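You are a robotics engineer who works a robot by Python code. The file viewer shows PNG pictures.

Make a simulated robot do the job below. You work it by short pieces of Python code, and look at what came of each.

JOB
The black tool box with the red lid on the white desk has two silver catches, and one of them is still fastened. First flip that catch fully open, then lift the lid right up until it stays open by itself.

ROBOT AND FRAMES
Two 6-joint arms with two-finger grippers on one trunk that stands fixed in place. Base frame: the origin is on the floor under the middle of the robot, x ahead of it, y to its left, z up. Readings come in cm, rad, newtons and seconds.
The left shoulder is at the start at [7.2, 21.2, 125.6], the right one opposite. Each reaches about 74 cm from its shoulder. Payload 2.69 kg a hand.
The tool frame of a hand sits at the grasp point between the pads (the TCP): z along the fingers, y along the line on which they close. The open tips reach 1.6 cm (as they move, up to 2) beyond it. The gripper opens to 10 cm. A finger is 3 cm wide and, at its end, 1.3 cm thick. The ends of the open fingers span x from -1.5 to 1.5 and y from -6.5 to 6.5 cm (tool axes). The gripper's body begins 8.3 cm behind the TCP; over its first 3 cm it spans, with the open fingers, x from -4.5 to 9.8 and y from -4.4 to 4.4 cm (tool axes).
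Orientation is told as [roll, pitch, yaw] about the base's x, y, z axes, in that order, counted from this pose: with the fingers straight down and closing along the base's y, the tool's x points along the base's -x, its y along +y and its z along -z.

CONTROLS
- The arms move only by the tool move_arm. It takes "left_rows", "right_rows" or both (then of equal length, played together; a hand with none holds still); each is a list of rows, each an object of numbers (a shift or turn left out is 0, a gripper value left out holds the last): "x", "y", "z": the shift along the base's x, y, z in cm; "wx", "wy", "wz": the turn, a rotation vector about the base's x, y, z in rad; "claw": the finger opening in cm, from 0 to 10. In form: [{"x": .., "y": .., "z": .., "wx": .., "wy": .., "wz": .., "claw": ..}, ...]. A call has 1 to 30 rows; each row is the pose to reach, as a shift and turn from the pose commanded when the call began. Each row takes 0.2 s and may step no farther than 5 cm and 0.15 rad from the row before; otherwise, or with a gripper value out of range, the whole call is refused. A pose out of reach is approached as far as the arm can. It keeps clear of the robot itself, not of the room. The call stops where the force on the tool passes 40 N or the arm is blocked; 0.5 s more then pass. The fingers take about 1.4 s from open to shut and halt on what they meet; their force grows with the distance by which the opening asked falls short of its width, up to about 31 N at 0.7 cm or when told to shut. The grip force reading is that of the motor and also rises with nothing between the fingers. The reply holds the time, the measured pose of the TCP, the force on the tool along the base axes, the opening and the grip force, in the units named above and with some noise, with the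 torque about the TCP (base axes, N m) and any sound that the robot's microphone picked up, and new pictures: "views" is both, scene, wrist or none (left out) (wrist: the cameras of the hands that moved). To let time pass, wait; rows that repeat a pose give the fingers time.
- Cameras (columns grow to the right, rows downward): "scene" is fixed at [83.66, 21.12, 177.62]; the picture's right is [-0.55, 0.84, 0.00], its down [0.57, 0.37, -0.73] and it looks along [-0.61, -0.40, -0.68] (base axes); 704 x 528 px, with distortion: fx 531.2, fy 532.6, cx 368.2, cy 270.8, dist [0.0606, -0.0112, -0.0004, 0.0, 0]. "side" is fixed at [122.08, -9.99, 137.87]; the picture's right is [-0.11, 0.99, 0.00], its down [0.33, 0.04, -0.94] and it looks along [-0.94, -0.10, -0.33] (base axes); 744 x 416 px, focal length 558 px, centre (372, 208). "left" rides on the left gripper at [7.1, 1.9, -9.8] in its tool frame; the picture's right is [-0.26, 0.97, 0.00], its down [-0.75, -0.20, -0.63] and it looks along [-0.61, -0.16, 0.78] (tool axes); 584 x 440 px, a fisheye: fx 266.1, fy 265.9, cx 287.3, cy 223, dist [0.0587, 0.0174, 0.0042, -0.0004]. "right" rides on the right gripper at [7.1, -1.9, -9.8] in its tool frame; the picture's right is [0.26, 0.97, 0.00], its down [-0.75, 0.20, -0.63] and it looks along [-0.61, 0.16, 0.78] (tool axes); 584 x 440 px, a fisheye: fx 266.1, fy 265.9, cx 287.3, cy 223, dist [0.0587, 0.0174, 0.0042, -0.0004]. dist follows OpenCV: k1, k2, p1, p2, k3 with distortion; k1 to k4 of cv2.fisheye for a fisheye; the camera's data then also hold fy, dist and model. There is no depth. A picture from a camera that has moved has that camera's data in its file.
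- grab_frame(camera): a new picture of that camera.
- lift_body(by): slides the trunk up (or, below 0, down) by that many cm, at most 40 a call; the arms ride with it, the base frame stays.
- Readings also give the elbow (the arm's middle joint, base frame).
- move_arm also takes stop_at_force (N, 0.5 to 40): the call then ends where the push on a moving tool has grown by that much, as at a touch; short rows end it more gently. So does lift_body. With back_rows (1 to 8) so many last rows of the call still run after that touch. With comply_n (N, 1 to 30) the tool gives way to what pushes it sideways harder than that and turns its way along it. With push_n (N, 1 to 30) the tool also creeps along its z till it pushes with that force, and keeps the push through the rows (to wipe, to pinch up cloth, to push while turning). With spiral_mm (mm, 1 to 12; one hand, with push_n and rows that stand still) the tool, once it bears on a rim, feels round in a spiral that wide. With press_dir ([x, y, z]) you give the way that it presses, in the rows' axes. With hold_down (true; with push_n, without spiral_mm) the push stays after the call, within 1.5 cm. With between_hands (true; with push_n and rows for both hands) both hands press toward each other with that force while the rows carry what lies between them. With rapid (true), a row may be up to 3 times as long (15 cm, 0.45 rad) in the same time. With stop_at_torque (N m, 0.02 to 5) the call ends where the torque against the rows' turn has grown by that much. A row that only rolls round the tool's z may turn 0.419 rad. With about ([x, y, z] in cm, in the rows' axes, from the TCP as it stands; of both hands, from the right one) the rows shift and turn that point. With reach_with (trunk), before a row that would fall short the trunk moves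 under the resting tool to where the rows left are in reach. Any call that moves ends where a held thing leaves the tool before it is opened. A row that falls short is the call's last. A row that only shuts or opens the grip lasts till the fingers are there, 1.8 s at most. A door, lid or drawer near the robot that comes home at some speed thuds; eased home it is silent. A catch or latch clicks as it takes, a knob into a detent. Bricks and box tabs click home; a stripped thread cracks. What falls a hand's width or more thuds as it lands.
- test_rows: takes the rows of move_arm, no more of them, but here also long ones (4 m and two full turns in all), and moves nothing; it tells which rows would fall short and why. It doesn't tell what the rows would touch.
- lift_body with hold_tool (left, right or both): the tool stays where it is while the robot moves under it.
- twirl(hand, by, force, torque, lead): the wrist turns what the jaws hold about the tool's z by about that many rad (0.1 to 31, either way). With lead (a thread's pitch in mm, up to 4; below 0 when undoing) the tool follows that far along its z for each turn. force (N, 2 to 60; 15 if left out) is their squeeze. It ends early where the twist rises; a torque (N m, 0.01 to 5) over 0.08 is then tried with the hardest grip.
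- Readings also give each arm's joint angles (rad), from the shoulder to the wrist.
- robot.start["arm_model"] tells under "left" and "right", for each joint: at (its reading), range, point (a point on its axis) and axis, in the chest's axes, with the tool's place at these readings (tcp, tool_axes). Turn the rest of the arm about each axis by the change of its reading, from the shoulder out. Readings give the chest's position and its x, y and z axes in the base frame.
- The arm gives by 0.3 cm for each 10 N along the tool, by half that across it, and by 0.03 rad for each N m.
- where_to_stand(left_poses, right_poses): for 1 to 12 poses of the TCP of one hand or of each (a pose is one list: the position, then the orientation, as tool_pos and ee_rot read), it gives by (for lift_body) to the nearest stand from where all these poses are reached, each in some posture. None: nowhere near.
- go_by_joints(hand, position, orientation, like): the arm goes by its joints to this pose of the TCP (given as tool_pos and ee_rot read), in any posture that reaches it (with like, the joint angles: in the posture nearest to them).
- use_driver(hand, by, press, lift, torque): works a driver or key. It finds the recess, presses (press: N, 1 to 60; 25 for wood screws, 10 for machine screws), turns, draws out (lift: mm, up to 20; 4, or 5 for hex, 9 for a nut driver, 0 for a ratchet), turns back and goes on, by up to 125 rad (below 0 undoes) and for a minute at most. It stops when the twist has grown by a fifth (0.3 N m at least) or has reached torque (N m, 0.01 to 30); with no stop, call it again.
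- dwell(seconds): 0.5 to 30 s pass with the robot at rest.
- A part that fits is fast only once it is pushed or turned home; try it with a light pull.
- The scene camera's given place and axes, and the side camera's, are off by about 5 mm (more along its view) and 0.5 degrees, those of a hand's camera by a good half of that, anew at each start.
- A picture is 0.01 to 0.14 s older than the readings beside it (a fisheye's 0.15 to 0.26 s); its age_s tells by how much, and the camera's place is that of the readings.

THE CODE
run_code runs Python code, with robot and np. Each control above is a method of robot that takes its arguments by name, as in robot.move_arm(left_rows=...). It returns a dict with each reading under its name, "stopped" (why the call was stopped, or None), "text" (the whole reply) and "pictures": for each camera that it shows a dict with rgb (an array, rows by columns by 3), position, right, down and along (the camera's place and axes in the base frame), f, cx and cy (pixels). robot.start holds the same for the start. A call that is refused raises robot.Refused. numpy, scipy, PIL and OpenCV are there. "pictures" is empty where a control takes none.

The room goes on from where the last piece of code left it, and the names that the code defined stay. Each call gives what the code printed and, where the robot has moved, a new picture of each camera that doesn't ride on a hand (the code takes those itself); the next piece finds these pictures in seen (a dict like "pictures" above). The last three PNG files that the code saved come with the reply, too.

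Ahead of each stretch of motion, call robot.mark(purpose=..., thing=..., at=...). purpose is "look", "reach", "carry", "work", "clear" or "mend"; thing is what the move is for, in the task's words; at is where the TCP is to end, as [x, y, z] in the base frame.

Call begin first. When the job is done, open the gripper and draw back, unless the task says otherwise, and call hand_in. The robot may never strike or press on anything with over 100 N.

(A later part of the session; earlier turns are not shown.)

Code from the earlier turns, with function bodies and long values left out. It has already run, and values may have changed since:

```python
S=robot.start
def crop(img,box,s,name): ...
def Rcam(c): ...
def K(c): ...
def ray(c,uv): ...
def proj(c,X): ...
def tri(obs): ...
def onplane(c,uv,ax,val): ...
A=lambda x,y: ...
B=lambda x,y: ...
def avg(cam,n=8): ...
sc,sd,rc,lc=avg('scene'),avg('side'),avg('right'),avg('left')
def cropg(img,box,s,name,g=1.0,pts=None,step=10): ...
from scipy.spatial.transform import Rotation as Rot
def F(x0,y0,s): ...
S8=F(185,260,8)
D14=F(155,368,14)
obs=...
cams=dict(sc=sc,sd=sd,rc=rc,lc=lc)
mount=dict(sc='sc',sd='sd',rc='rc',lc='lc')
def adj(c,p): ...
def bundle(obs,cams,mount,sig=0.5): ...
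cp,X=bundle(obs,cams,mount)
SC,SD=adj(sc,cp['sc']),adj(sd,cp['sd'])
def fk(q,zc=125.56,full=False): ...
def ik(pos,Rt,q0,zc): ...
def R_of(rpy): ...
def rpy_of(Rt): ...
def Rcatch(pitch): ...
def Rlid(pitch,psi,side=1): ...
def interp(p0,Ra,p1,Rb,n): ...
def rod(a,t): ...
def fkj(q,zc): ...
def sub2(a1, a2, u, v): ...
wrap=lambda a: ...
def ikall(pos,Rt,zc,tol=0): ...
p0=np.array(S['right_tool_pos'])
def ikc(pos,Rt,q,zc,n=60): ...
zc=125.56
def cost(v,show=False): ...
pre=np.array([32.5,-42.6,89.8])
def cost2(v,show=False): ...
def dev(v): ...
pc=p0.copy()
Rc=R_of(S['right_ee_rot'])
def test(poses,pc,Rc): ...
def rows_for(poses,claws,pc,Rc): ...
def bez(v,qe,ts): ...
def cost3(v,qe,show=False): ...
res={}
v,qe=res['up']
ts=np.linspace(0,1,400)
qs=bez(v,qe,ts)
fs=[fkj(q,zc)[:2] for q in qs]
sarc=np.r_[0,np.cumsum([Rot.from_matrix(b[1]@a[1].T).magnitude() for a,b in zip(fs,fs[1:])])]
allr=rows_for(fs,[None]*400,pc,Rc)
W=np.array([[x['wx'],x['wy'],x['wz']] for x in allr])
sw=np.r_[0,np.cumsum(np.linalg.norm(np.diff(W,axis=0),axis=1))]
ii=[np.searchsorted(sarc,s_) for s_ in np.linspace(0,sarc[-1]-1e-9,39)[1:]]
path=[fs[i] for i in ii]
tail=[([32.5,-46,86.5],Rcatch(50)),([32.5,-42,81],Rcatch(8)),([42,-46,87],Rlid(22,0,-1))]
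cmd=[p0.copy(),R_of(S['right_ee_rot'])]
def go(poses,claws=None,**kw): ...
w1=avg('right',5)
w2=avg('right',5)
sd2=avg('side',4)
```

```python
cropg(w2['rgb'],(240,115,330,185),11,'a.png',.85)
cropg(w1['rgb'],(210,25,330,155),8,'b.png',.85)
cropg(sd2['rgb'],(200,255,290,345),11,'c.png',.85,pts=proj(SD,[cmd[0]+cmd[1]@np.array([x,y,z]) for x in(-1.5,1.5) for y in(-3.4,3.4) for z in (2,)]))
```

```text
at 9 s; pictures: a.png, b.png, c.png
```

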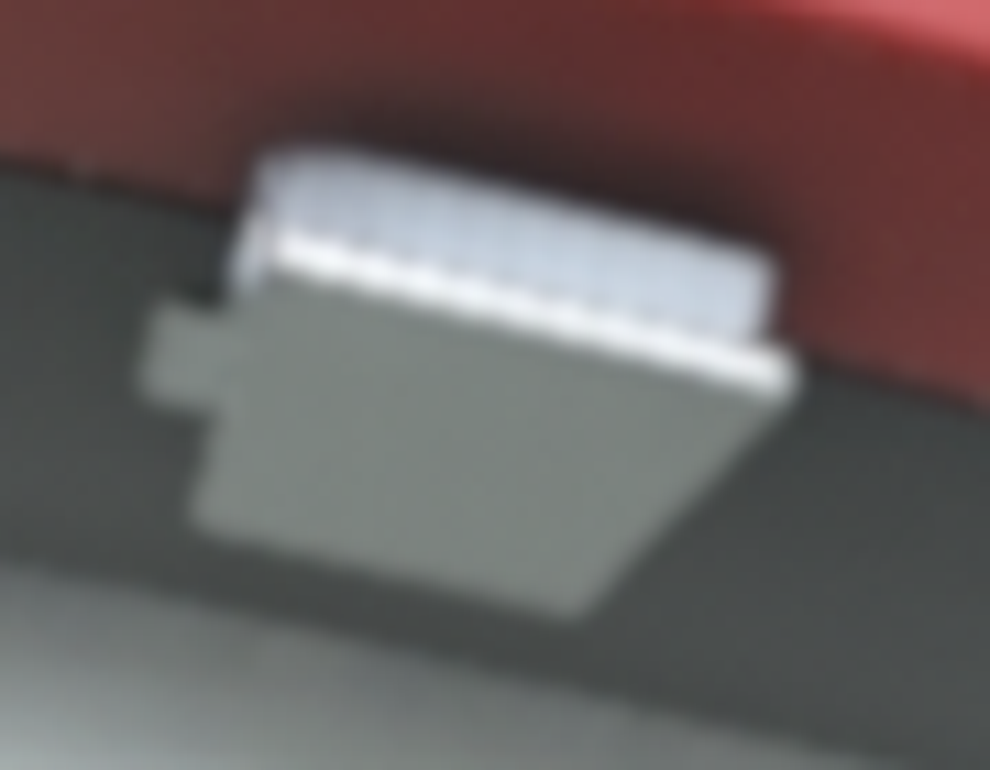

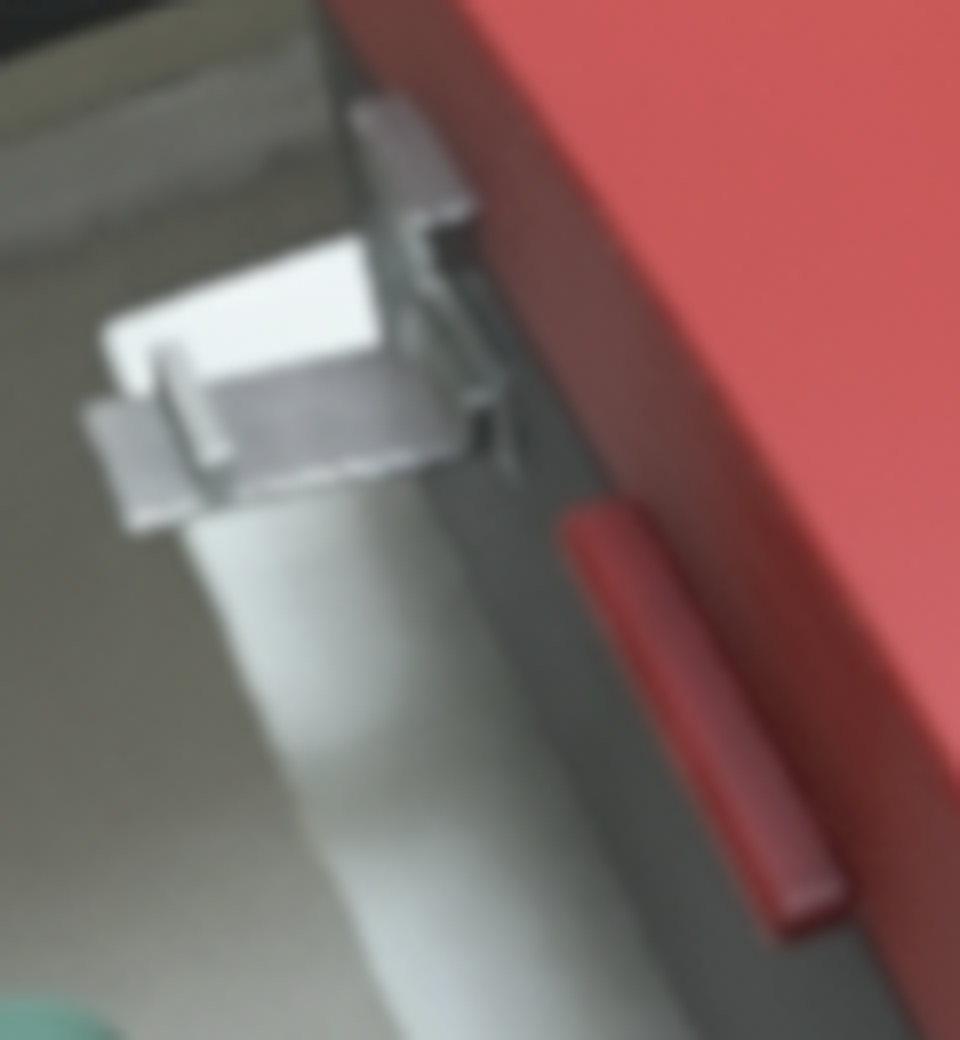

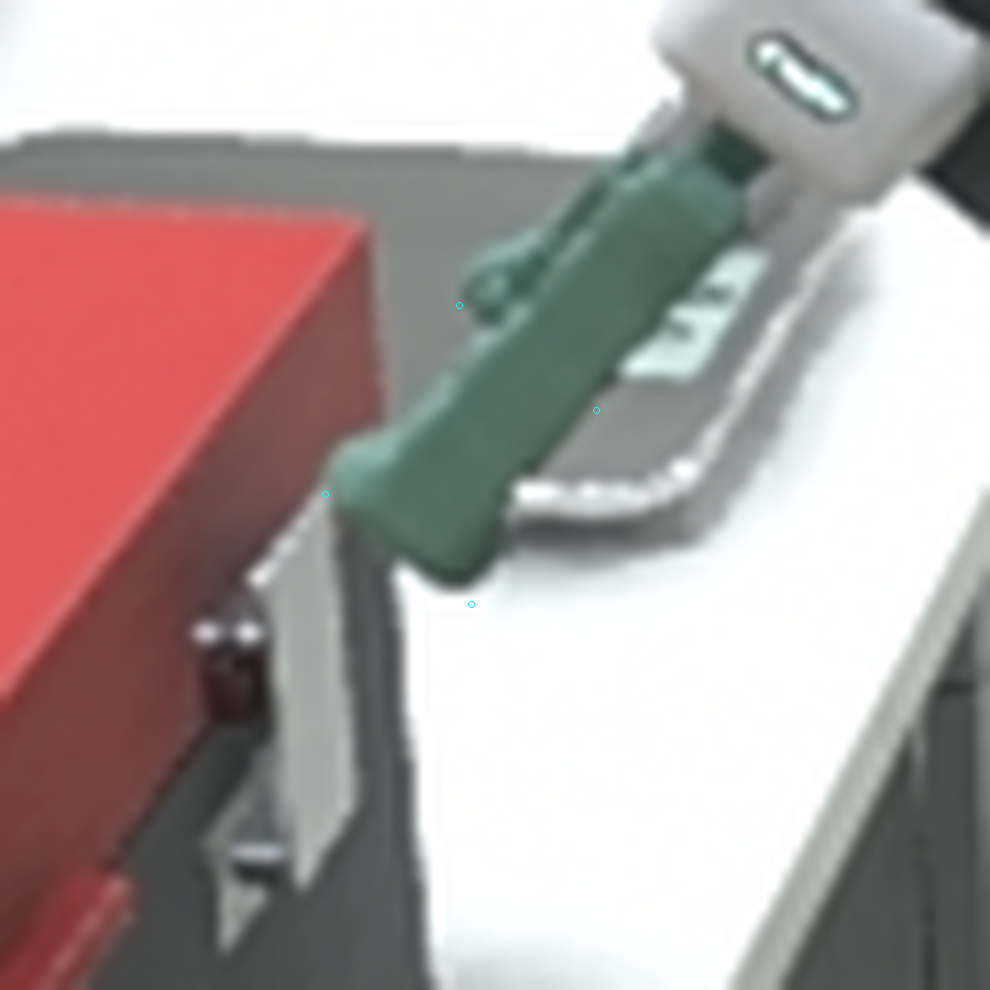

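```python
W11=F(240,115,11);H2=F(0,0,2);V8=F(210,25,8);D11=F(200,255,11)
cams.update(w1=w1,w2=w2);mount.update(w1='rc',w2='rc')
obs['ctn']['w2']=W11(797,392);obs['ctf']['w2']=W11(268,262);obs['cbn']['w2']=W11(578,622);obs['cbf']['w2']=W11(190,525)
obs['frontnear'].update(w2=H2(844,301),w1=H2(842,601));obs['backnear']['w1']=H2(1164,392)
obs['seamnear']['w2']=H2(762,334);obs['bottomnear']['w2']=H2(663,374)
obs['hnear']['w1']=H2(892,213);obs['hfar']['w1']=H2(727,24)
obs['otn'].update(w1=V8(128,528),w2=H2(75,349));obs['otf'].update(w1=V8(83,405),w2=H2(27,340))
obs['lipn']=dict(w1=V8(785,915),w2=H2(352,249),sd=D11(130,880),sc=S8(292,760))
obs['lipf']=dict(w1=V8(565,515),w2=H2(180,222),sc=S8(104,930))
obs['lipnb']=dict(w1=V8(778,945),w2=H2(352,261),sd=D11(132,912))
obs['keepn']=dict(w1=V8(412,222),sd=D14(335,140),w2=H2(50,204))
obs['keepf']=dict(w1=V8(355,108),sd=D14(205,315))
cp,X=bundle(obs,cams,mount)
SC,SD=adj(sc,cp['sc']),adj(sd,cp['sd']);W2=adj(w2,cp['rc']);W1=adj(w1,cp['rc'])
for uv in [(10,133),(200,146),(400,175),(600,222),(800,287)]: print('front edge',onplane(W2,H2(*uv),2,X['frontnear'][2]))
for uv in [(400,240),(500,259),(700,315)]: print('seam',onplane(W2,H2(*uv),1,X['frontnear'][1]-.04))
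for nm,uv,x in [('keeper top out',(258,632),34.1),('keeper top in',(198,632),34.1),('keeper bot',(262,722),34.1),('pivot',(258,862),33.8),('tab top',(255,578),34.05),('lever bot',(302,890),34.05)]:print(nm,onplane(SD,D11(*uv),0,x))
cropg(sd2['rgb'],(185,325,220,368),24,'a.png',.7)
```

```text
rms 0.9260079415529504
sc [-0.12 -0.13 -0.    0.    0.   -0.01]
sd [-0.04 -0.48 -0.09  0.   -0.   -0.  ]
rc [ 0.3  -0.07  0.   -0.   -0.    0.  ]
lc [ 0.01 -0.08 -0.26 -0.    0.   -0.  ]
backnear [ 24.06 -67.87  88.38]
frontnear [ 24.31 -48.4   88.46]
frontfar [ 62.16 -48.59  88.56]
backfar [ 62.   -68.02  88.64]
hfar [ 50.1  -58.43  88.64]
hnear [ 36.27 -58.28  88.67]
bottomnear [ 24.43 -48.55  71.26]
bottomfar [ 62.22 -48.75  71.4 ]
seamnear [ 24.45 -48.48  83.39]
seamfar [ 62.19 -49.03  83.3 ]
ctn [ 30.77 -47.11  86.61]
ctf [ 33.77 -47.14  86.48]
cbn [ 30.82 -47.02  80.44]
cbf [ 33.82 -47.06  80.38]
otn [ 52.85 -42.39  81.  ]
otf [ 55.83 -42.36  81.08]
lipn [ 39.84 -47.46  84.53]
lipf [ 46.58 -47.46  84.57]
lipnb [ 39.92 -47.29  83.91]
keepn [ 52.75 -47.51  84.82]
keepf [ 55.69 -47.77  84.77]
front edge [ 51.75 -48.53  88.46]
front edge [ 43.98 -48.57  88.46]
front edge [ 37.82 -48.57  88.46]
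front edge [ 32.26 -48.53  88.46]
front edge [ 25.99 -48.49  88.46]
seam [ 38.49 -48.44  83.72]
seam [ 34.86 -48.44  83.93]
seam [ 27.22 -48.44  83.53]
keeper top out [ 34.1  -47.22  85.67]
keeper top in [ 34.1  -48.27  85.61]
keeper bot [ 34.1  -47.31  83.93]
pivot [ 33.8  -47.77  80.97]
tab top [ 34.05 -47.19  86.67]
lever bot [ 34.05 -46.94  80.63]
at 9 s; pictures: a.png
```

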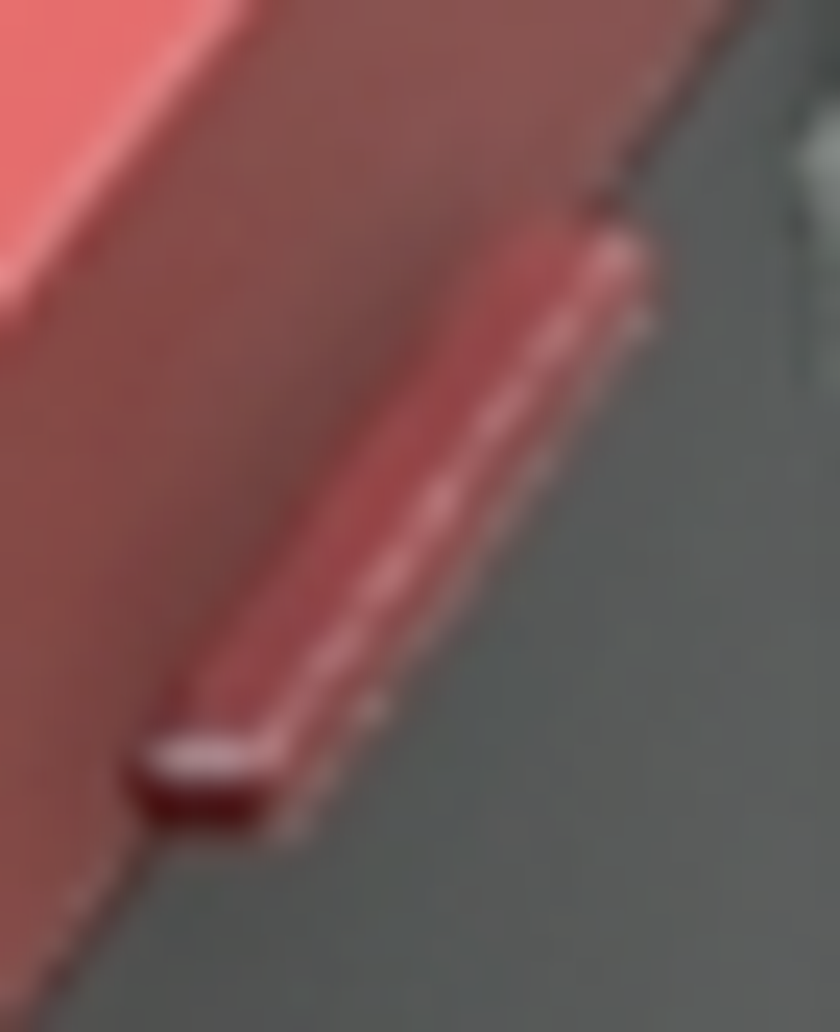

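```python
g=np.array([32.35,-46.35,86.1]);Rg=Rcatch(72)
robot.mark(purpose='reach',thing='the fastened silver catch',at=[float(x) for x in g])
ps=interp(*cmd,g,Rg,20);ps=[ps[i] for i in (3,8,13,16,18,19)]
r=go(ps,[5.1,4.7,4.4,4.4,4.4,4.4])
w3=avg('right',4);sd3=avg('side',4)
cropg(w3['rgb'],(190,100,400,290),5,'a.png',.85)
cropg(sd3['rgb'],(200,265,280,345),11,'b.png',.85)
```

```text
t: 10.3
left_tool_pos: [27.13, 28.82, 119.0]
left_ee_rot: [-0.001, -0.001, -0.001]
left_ft_force: [-1.0, 0.1, 0.2]
left_ft_torque: [0.02, -0.02, 0.0]
left_grip_width: 9.99
left_grasp_force: 0.1
left_joint angles: [0.112, 2.278, 0.0, 2.187, -0.908, 1.279, -2.634]
left_elbow: [8.84, 43.06, 144.6]
right_tool_pos: [32.35, -46.43, 86.02]
right_ee_rot: [0.002, 0.316, 1.568]
right_ft_force: [0.8, 1.4, 0.2]
right_ft_torque: [0.0, -0.02, 0.04]
right_grip_width: 4.44
right_grasp_force: 0.1
right_joint angles: [-0.045, 0.564, 0.0, 1.871, 0.255, -1.817, -1.494]
right_elbow: [8.6, -36.52, 101.03]
right joints allow a turn about the tool's z of: [4.363, -1.396]
trunk travel left (down, up): [-81.3, 12.7]
chest position: [-0.1, 0.04, 125.58]
chest axes: [[1.0, 0.0, 0.0001], [0.0, 1.0, -0.0004], [-0.0001, 0.0004, 1.0]]
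at 10 s; pictures: scene, side, a.png, b.png
```

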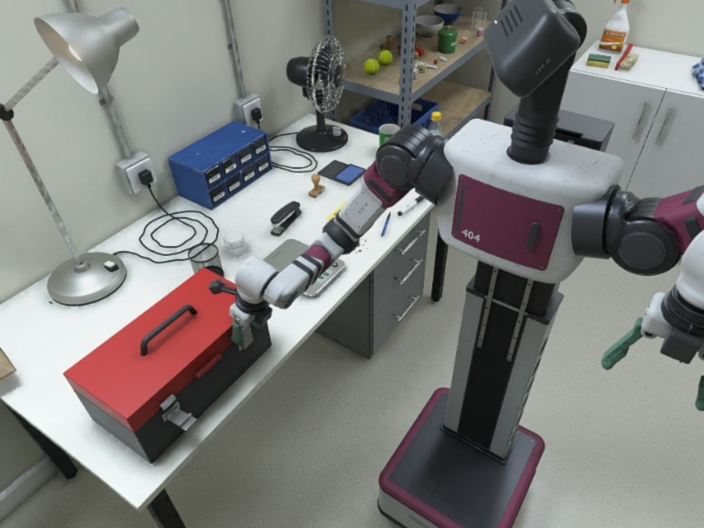

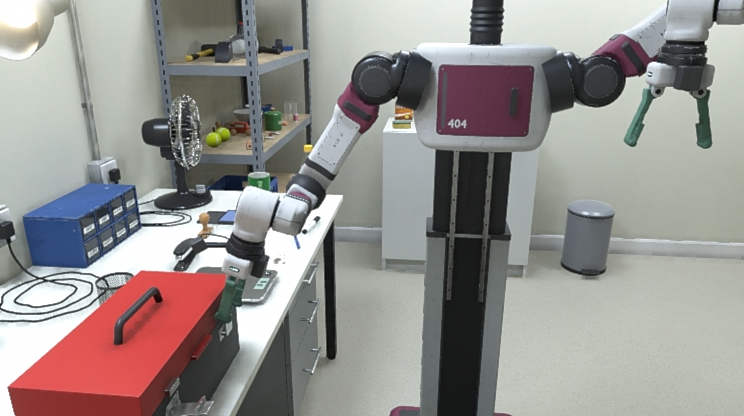

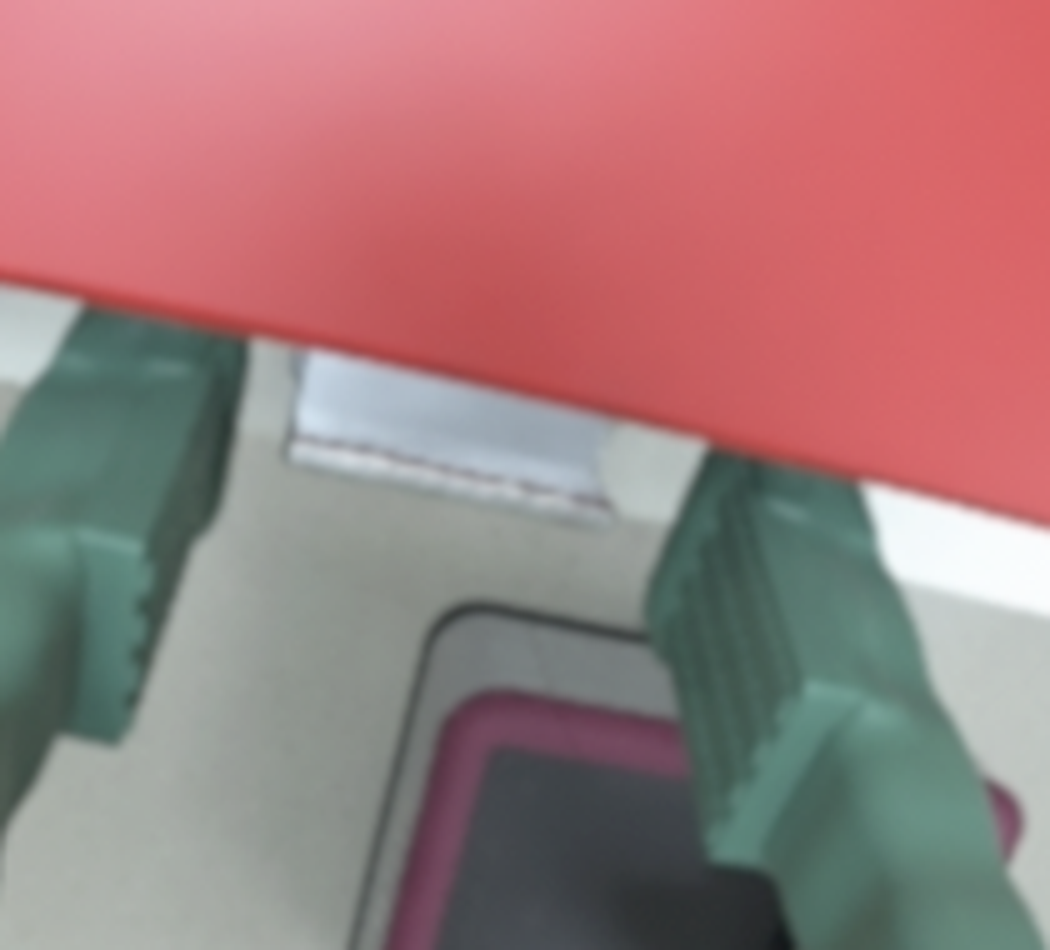

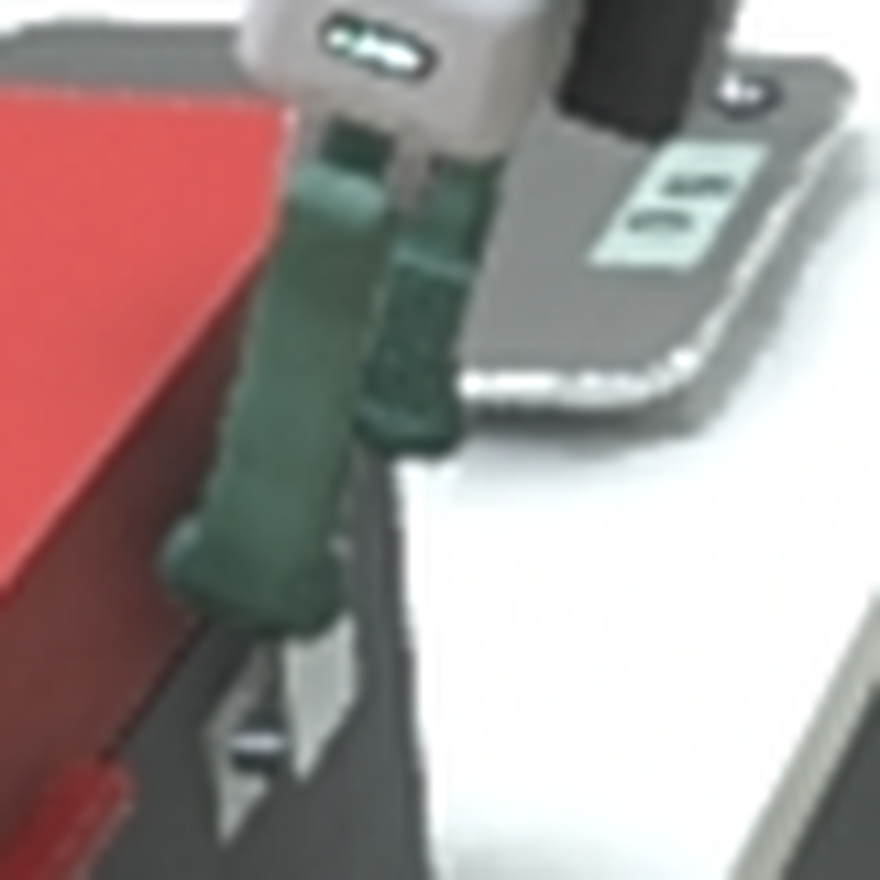

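```python
g=np.array([32.48,-46.35,86.35])
robot.mark(purpose='reach',thing='the fastened silver catch',at=[float(x) for x in g])
r=go([(g,Rg)]*3,[3.2,2.2,2.2])
w4=avg('right',4)
cropg(w4['rgb'],(190,100,400,290),5,'a.png',.85)
```

```text
t: 12.1
left_tool_pos: [27.19, 28.76, 119.01]
left_ee_rot: [-0.001, -0.001, -0.002]
left_ft_force: [1.6, -0.1, -0.8]
left_mean force: [-0.1, 0.0, -0.02]
left_ft_torque: [-0.02, 0.03, 0.03]
left_grip_width: 9.99
left_grasp_force: 0.2
left_joint angles: [0.112, 2.279, 0.0, 2.187, -0.906, 1.279, -2.635]
left_elbow: [8.84, 43.06, 144.6]
right_tool_pos: [32.44, -46.4, 86.28]
right_ee_rot: [0.001, 0.315, 1.572]
right_ft_force: [-0.6, 2.2, -0.9]
right_mean force: [0.24, 0.94, 0.22]
right_ft_torque: [0.02, -0.06, 0.08]
right_grip_width: 3.03
right_grasp_force: 30.1
right_joint angles: [-0.038, 0.567, 0.0, 1.873, 0.26, -1.826, -1.494]
right_elbow: [8.59, -36.86, 101.07]
right joints allow a turn about the tool's z of: [4.363, -1.396]
trunk travel left (down, up): [-81.3, 12.7]
chest position: [-0.05, -0.01, 125.58]
chest axes: [[1.0, -0.0001, -0.0004], [0.0001, 1.0, 0.0001], [0.0004, -0.0001, 1.0]]
at 12 s; pictures: scene, side, a.png
```

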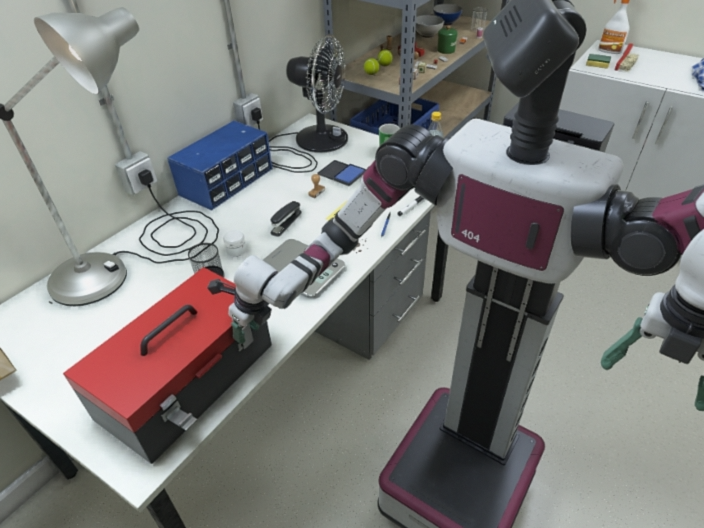

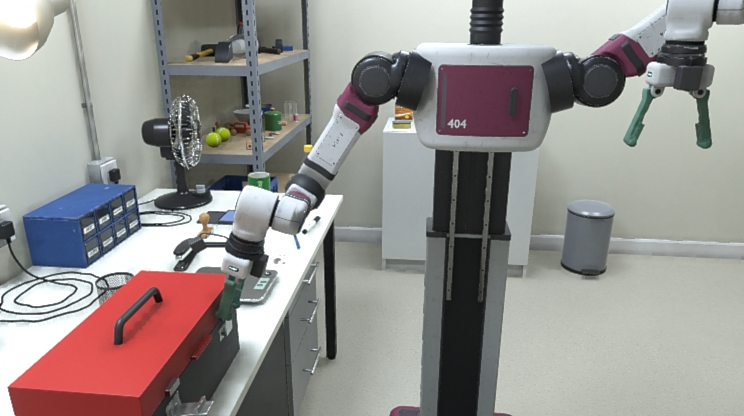

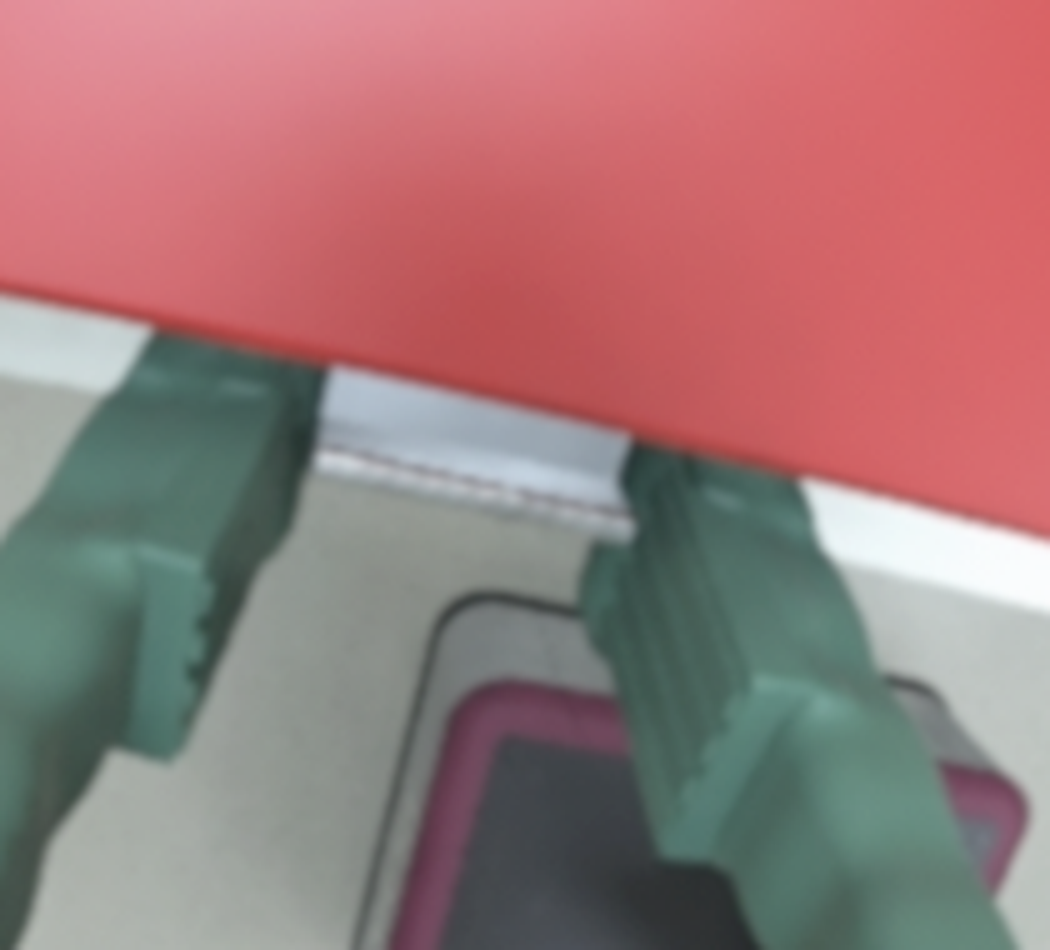

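```python
piv=np.array([32.48,-47.8,81.1]);G=np.array([32.48,-47.25,85.6]);ex=np.array([1.,0,0])
def catchpose(phi):
    h=phi if phi<21 else 21+.6*(phi-21)
    Gp=piv+rod(ex,-np.radians(phi))@(G-piv);Rh=rod(ex,-np.radians(h))
    return Gp+Rh@(g-G),Rh@Rg
robot.mark(purpose='work',thing='the fastened silver catch',at=[float(x) for x in catchpose(86)[0]])
r=go([catchpose(a) for a in (3,7,11,16,21)],stop_at_force=22)
w5=avg('right',4);sd5=avg('side',4)
cropg(w5['rgb'],(140,80,450,300),4,'a.png',.85,pts=proj(adj(w5,cp['rc']),[X['frontnear'],X['lipn'],[30,-48.5,88.5],[35,-48.5,88.5]]))
cropg(sd5['rgb'],(200,265,280,345),11,'b.png',.85)
```

```text
t: 13.6
left_tool_pos: [27.14, 28.65, 118.92]
left_ee_rot: [0.001, -0.001, -0.001]
left_ft_force: [0.2, 0.0, -0.8]
left_ft_torque: [0.01, 0.0, -0.01]
left_grip_width: 9.99
left_grasp_force: 0.0
left_joint angles: [0.112, 2.279, 0.0, 2.187, -0.908, 1.279, -2.634]
left_elbow: [8.84, 43.06, 144.6]
right_tool_pos: [32.53, -44.65, 85.43]
right_ee_rot: [0.003, 0.684, 1.574]
right_ft_force: [0.6, -0.4, 0.4]
right_ft_torque: [0.0, 0.03, -0.1]
right_grip_width: 3.03
right_grasp_force: 29.8
right_joint angles: [-0.021, 0.213, 0.0, 1.73, -0.473, -1.693, -1.637]
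right_elbow: [9.19, -27.27, 97.18]
right joints allow a turn about the tool's z of: [4.538, -1.222]
trunk travel left (down, up): [-81.3, 12.7]
chest position: [0.07, -0.07, 125.57]
chest axes: [[1.0, 0.0, -0.0006], [0.0, 1.0, 0.0008], [0.0006, -0.0008, 1.0]]
at 14 s; pictures: scene, side, a.png, b.png
```

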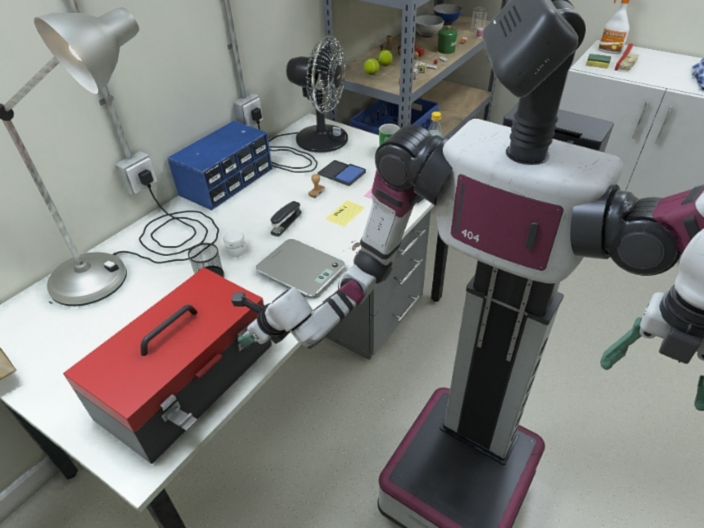

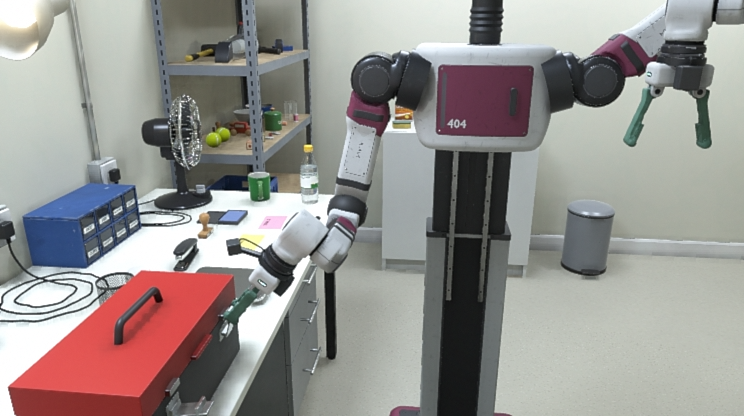

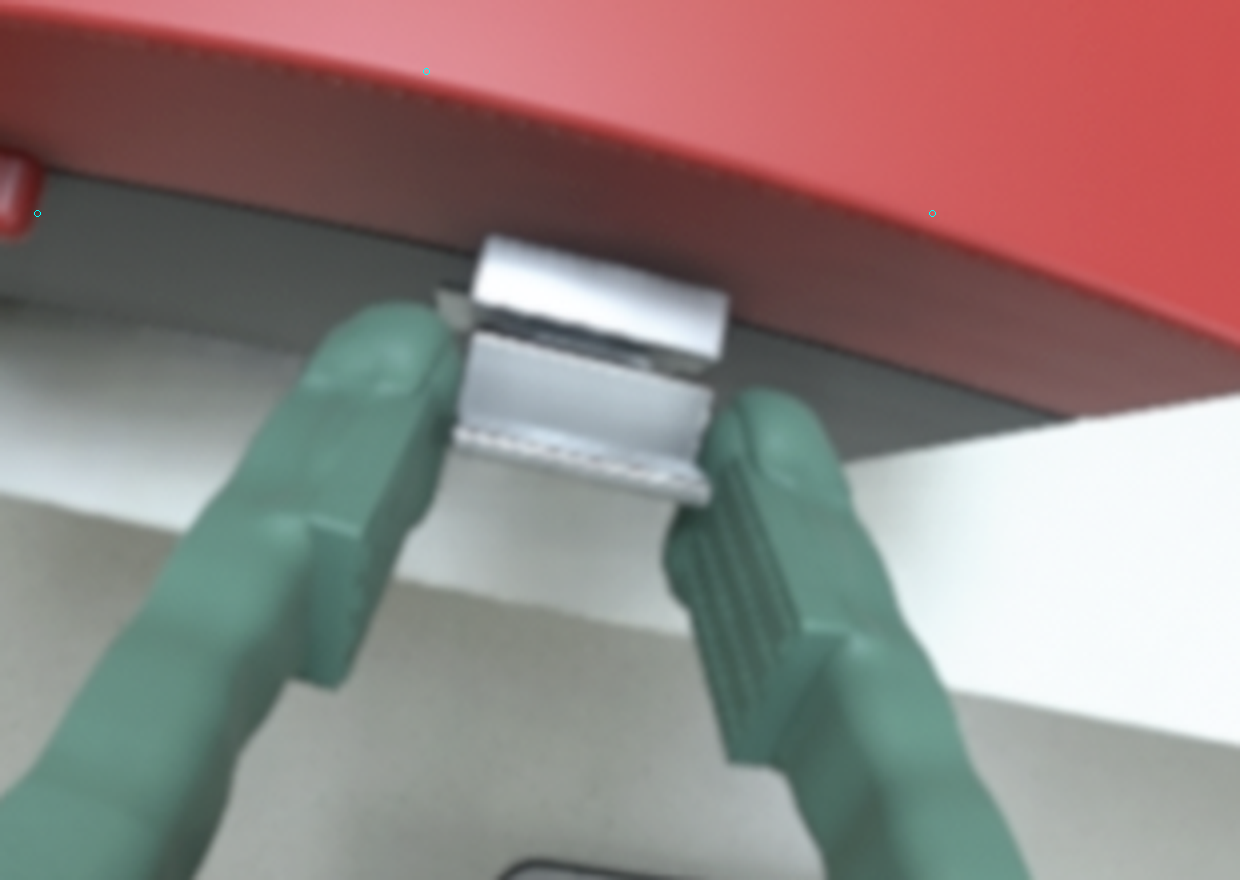

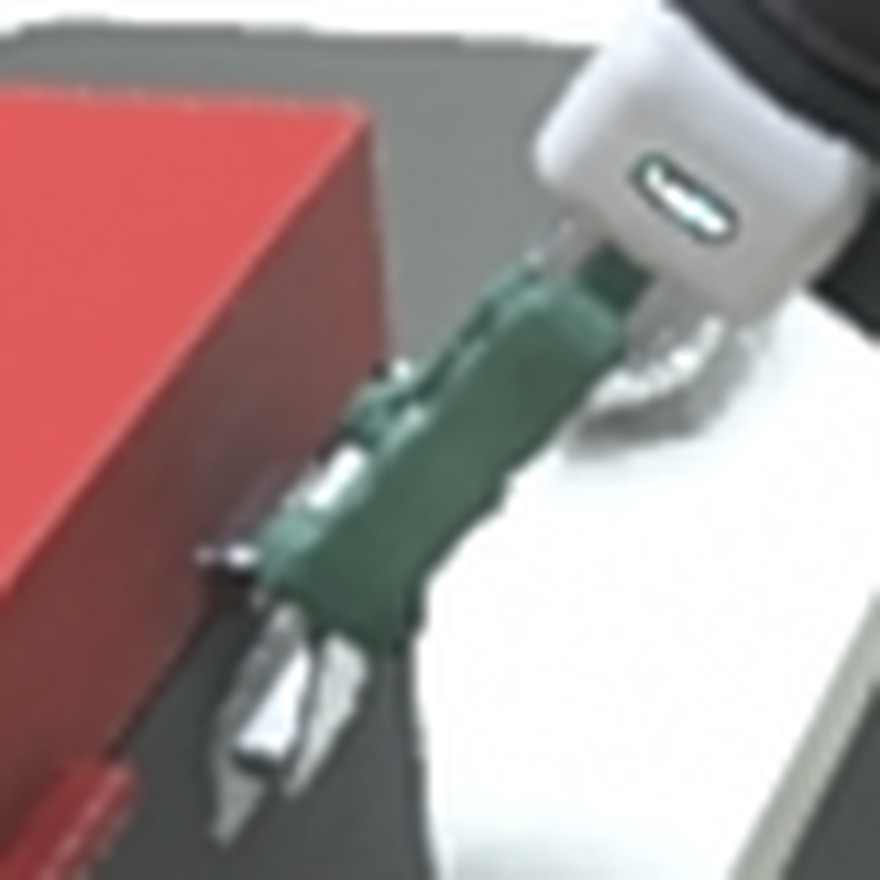

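```python
r=go([catchpose(a) for a in (27,33,39,45,51,57,63,69,75,80,84,87)],stop_at_force=10)
w6=avg('right',4);sd6=avg('side',4);sc6=avg('scene',4)
cropg(w6['rgb'],(0,0,584,440),2,'a.png',.85)
cropg(sd6['rgb'],(160,280,290,416),7,'b.png',.85)
cropg(sc6['rgb'],(150,300,300,440),7,'c.png',.85)
```

```text
t: 16.5
left_tool_pos: [27.1, 28.86, 118.83]
left_ee_rot: [-0.003, -0.001, -0.001]
left_ft_force: [0.6, 0.1, 0.4]
left_ft_torque: [0.03, 0.02, 0.0]
left_grip_width: 9.99
left_grasp_force: 0.0
left_joint angles: [0.112, 2.279, 0.0, 2.187, -0.906, 1.279, -2.634]
left_elbow: [8.84, 43.06, 144.6]
right_tool_pos: [32.31, -41.88, 80.64]
right_ee_rot: [-0.003, 1.381, 1.572]
right_ft_force: [-1.7, 4.1, 2.0]
right_ft_torque: [-0.15, -0.04, -0.02]
right_grip_width: 3.03
right_grasp_force: 30.2
right_joint angles: [0.089, 0.007, 0.0, 0.798, -1.405, -1.461, -0.888]
right_elbow: [12.33, -21.26, 96.87]
right joints allow a turn about the tool's z of: [3.84, -2.094]
trunk travel left (down, up): [-81.3, 12.7]
chest position: [0.08, 0.17, 125.66]
chest axes: [[1.0, 0.0001, 0.0003], [-0.0001, 1.0, -0.0014], [-0.0003, 0.0014, 1.0]]
at 16 s; pictures: scene, side, a.png, b.png, c.png
```

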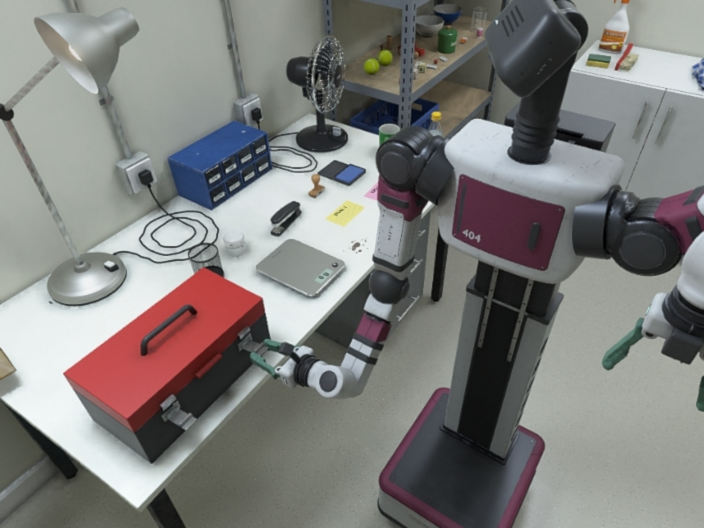

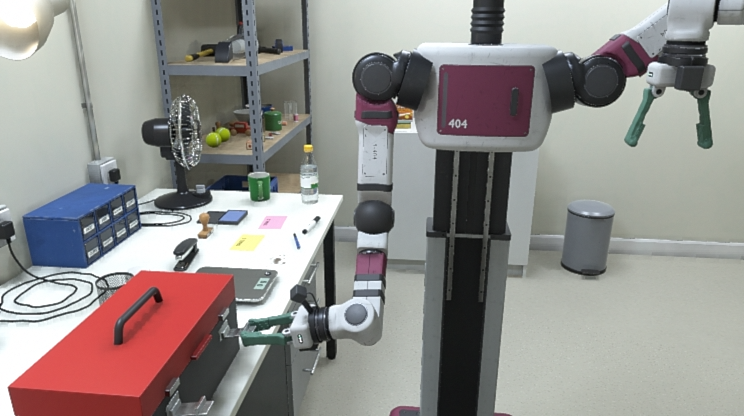

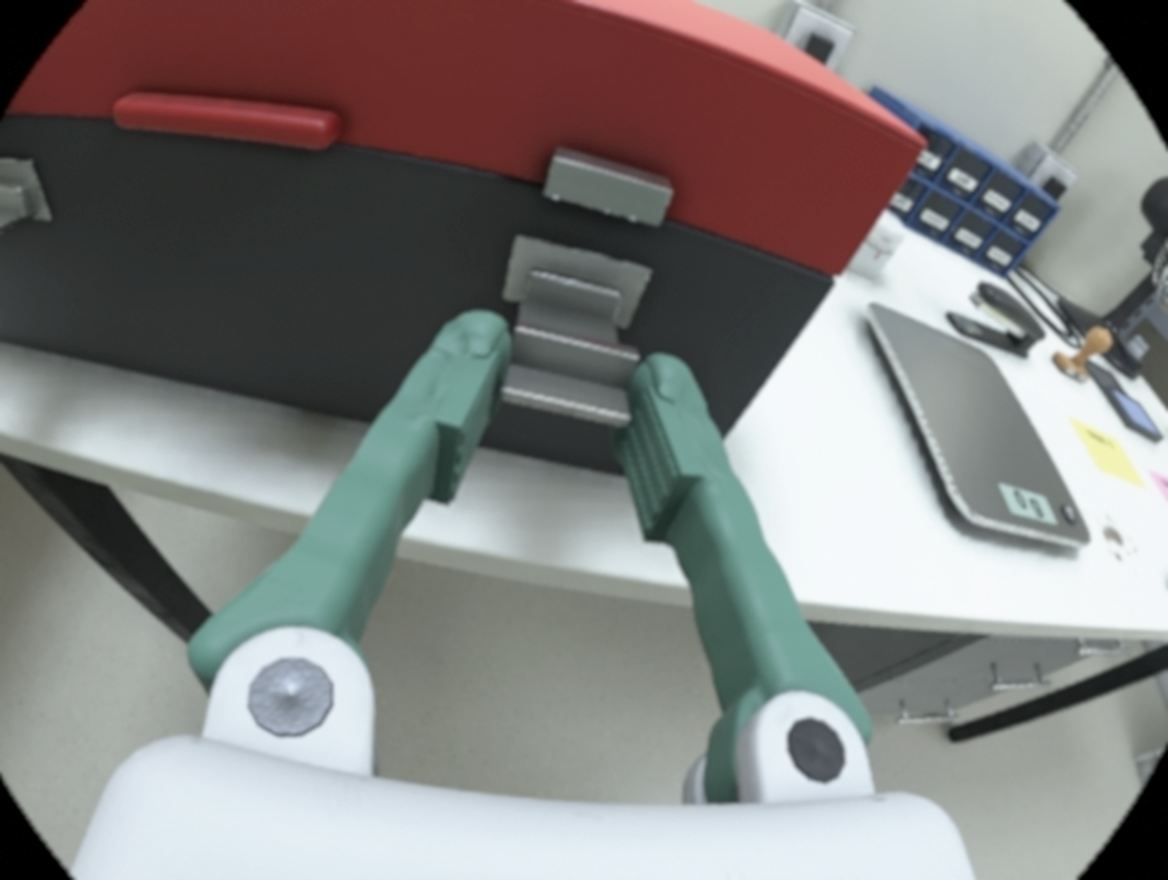

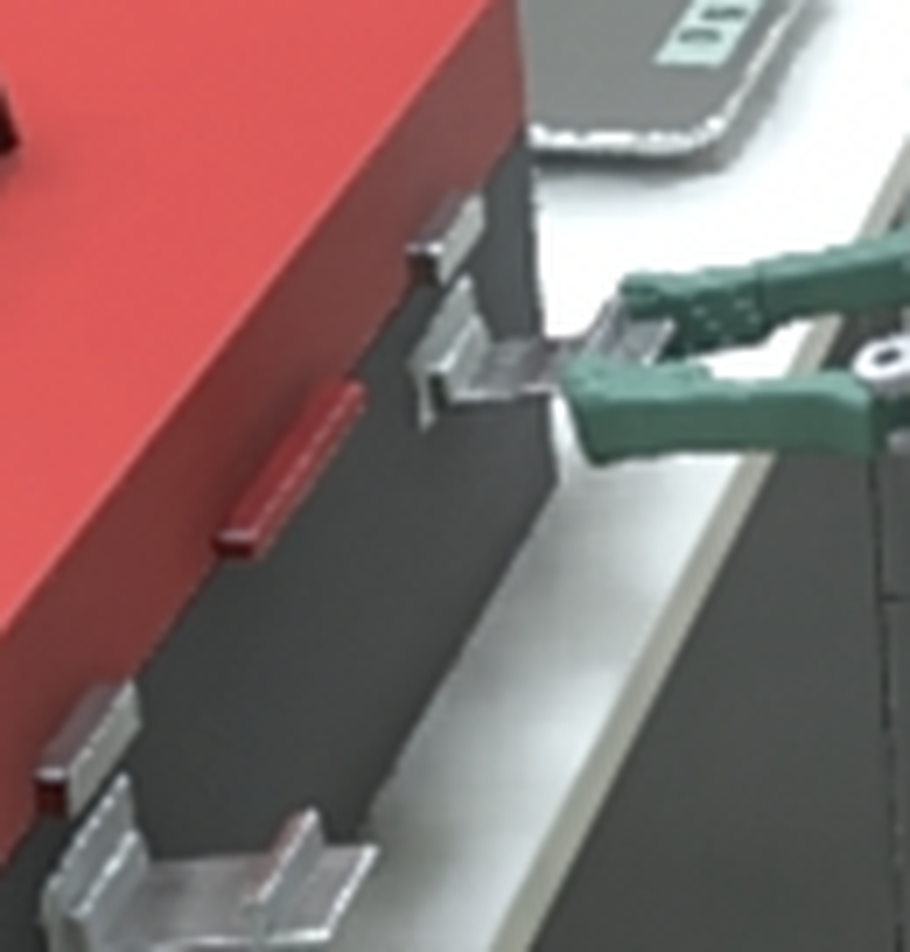

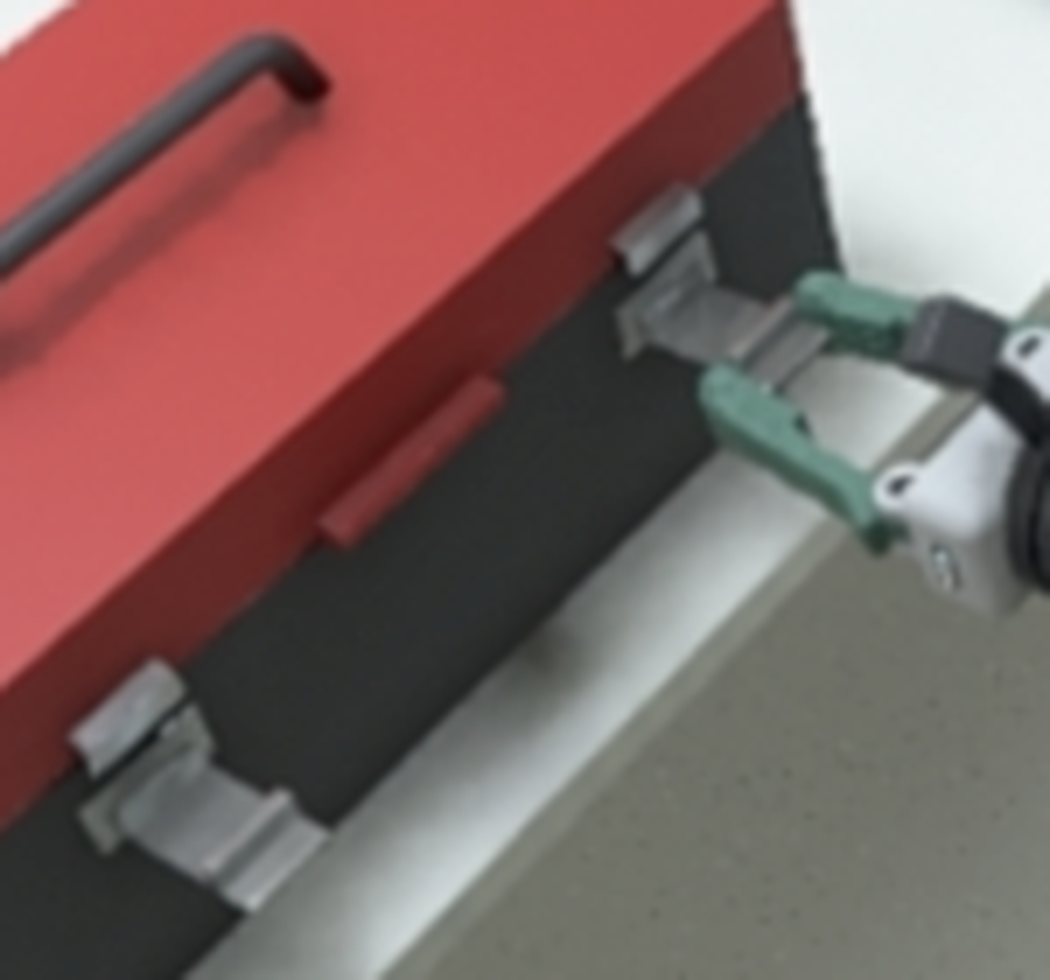

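```python
p87,R87=catchpose(87)
def cp2(phi): return p87+(rod(ex,-np.radians(phi))-rod(ex,-np.radians(87)))@(G-piv)+[0,.05,0],R87
r=go([cp2(a) for a in np.arange(88.5,103,1.5)],stop_at_force=4)
w7=avg('right',4);sd7=avg('side',4);sc7=avg('scene',4)
cropg(w7['rgb'],(0,0,584,440),2,'a.png',.85)
cropg(sd7['rgb'],(160,280,290,416),7,'b.png',.85,pts=proj(SD,[X['otn'],X['otf'],X['otn']-[22.05,0,0],X['otf']-[22.05,0,0]]))
```

```text
t: 17.8
left_tool_pos: [27.07, 28.88, 118.85]
left_ee_rot: [-0.001, -0.001, -0.002]
left_ft_force: [0.1, -0.5, -0.2]
left_ft_torque: [0.01, 0.01, 0.0]
left_grip_width: 9.99
left_grasp_force: 0.0
left_joint angles: [0.112, 2.279, 0.0, 2.187, -0.908, 1.279, -2.634]
left_elbow: [8.84, 43.06, 144.6]
right_tool_pos: [32.45, -41.97, 80.47]
right_ee_rot: [-0.005, 1.381, 1.572]
right_ft_force: [-0.4, 0.1, 3.5]
right_ft_torque: [0.0, 0.05, -0.04]
right_grip_width: 3.03
right_grasp_force: 29.6
right_joint angles: [0.091, 0.007, 0.0, 0.787, -1.407, -1.459, -0.881]
right_elbow: [12.46, -21.13, 97.41]
right joints allow a turn about the tool's z of: [3.84, -2.094]
trunk travel left (down, up): [-81.4, 12.6]
chest position: [-0.03, 0.22, 125.49]
chest axes: [[1.0, -0.0003, 0.0002], [0.0003, 1.0, -0.0008], [-0.0002, 0.0008, 1.0]]
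stopped in row 4 (right hand): the force on the tool changed by as much as was asked; the commanded pose now lies on the row's line, as far along as the tool got
at 18 s; pictures: scene, side, a.png, b.png
```

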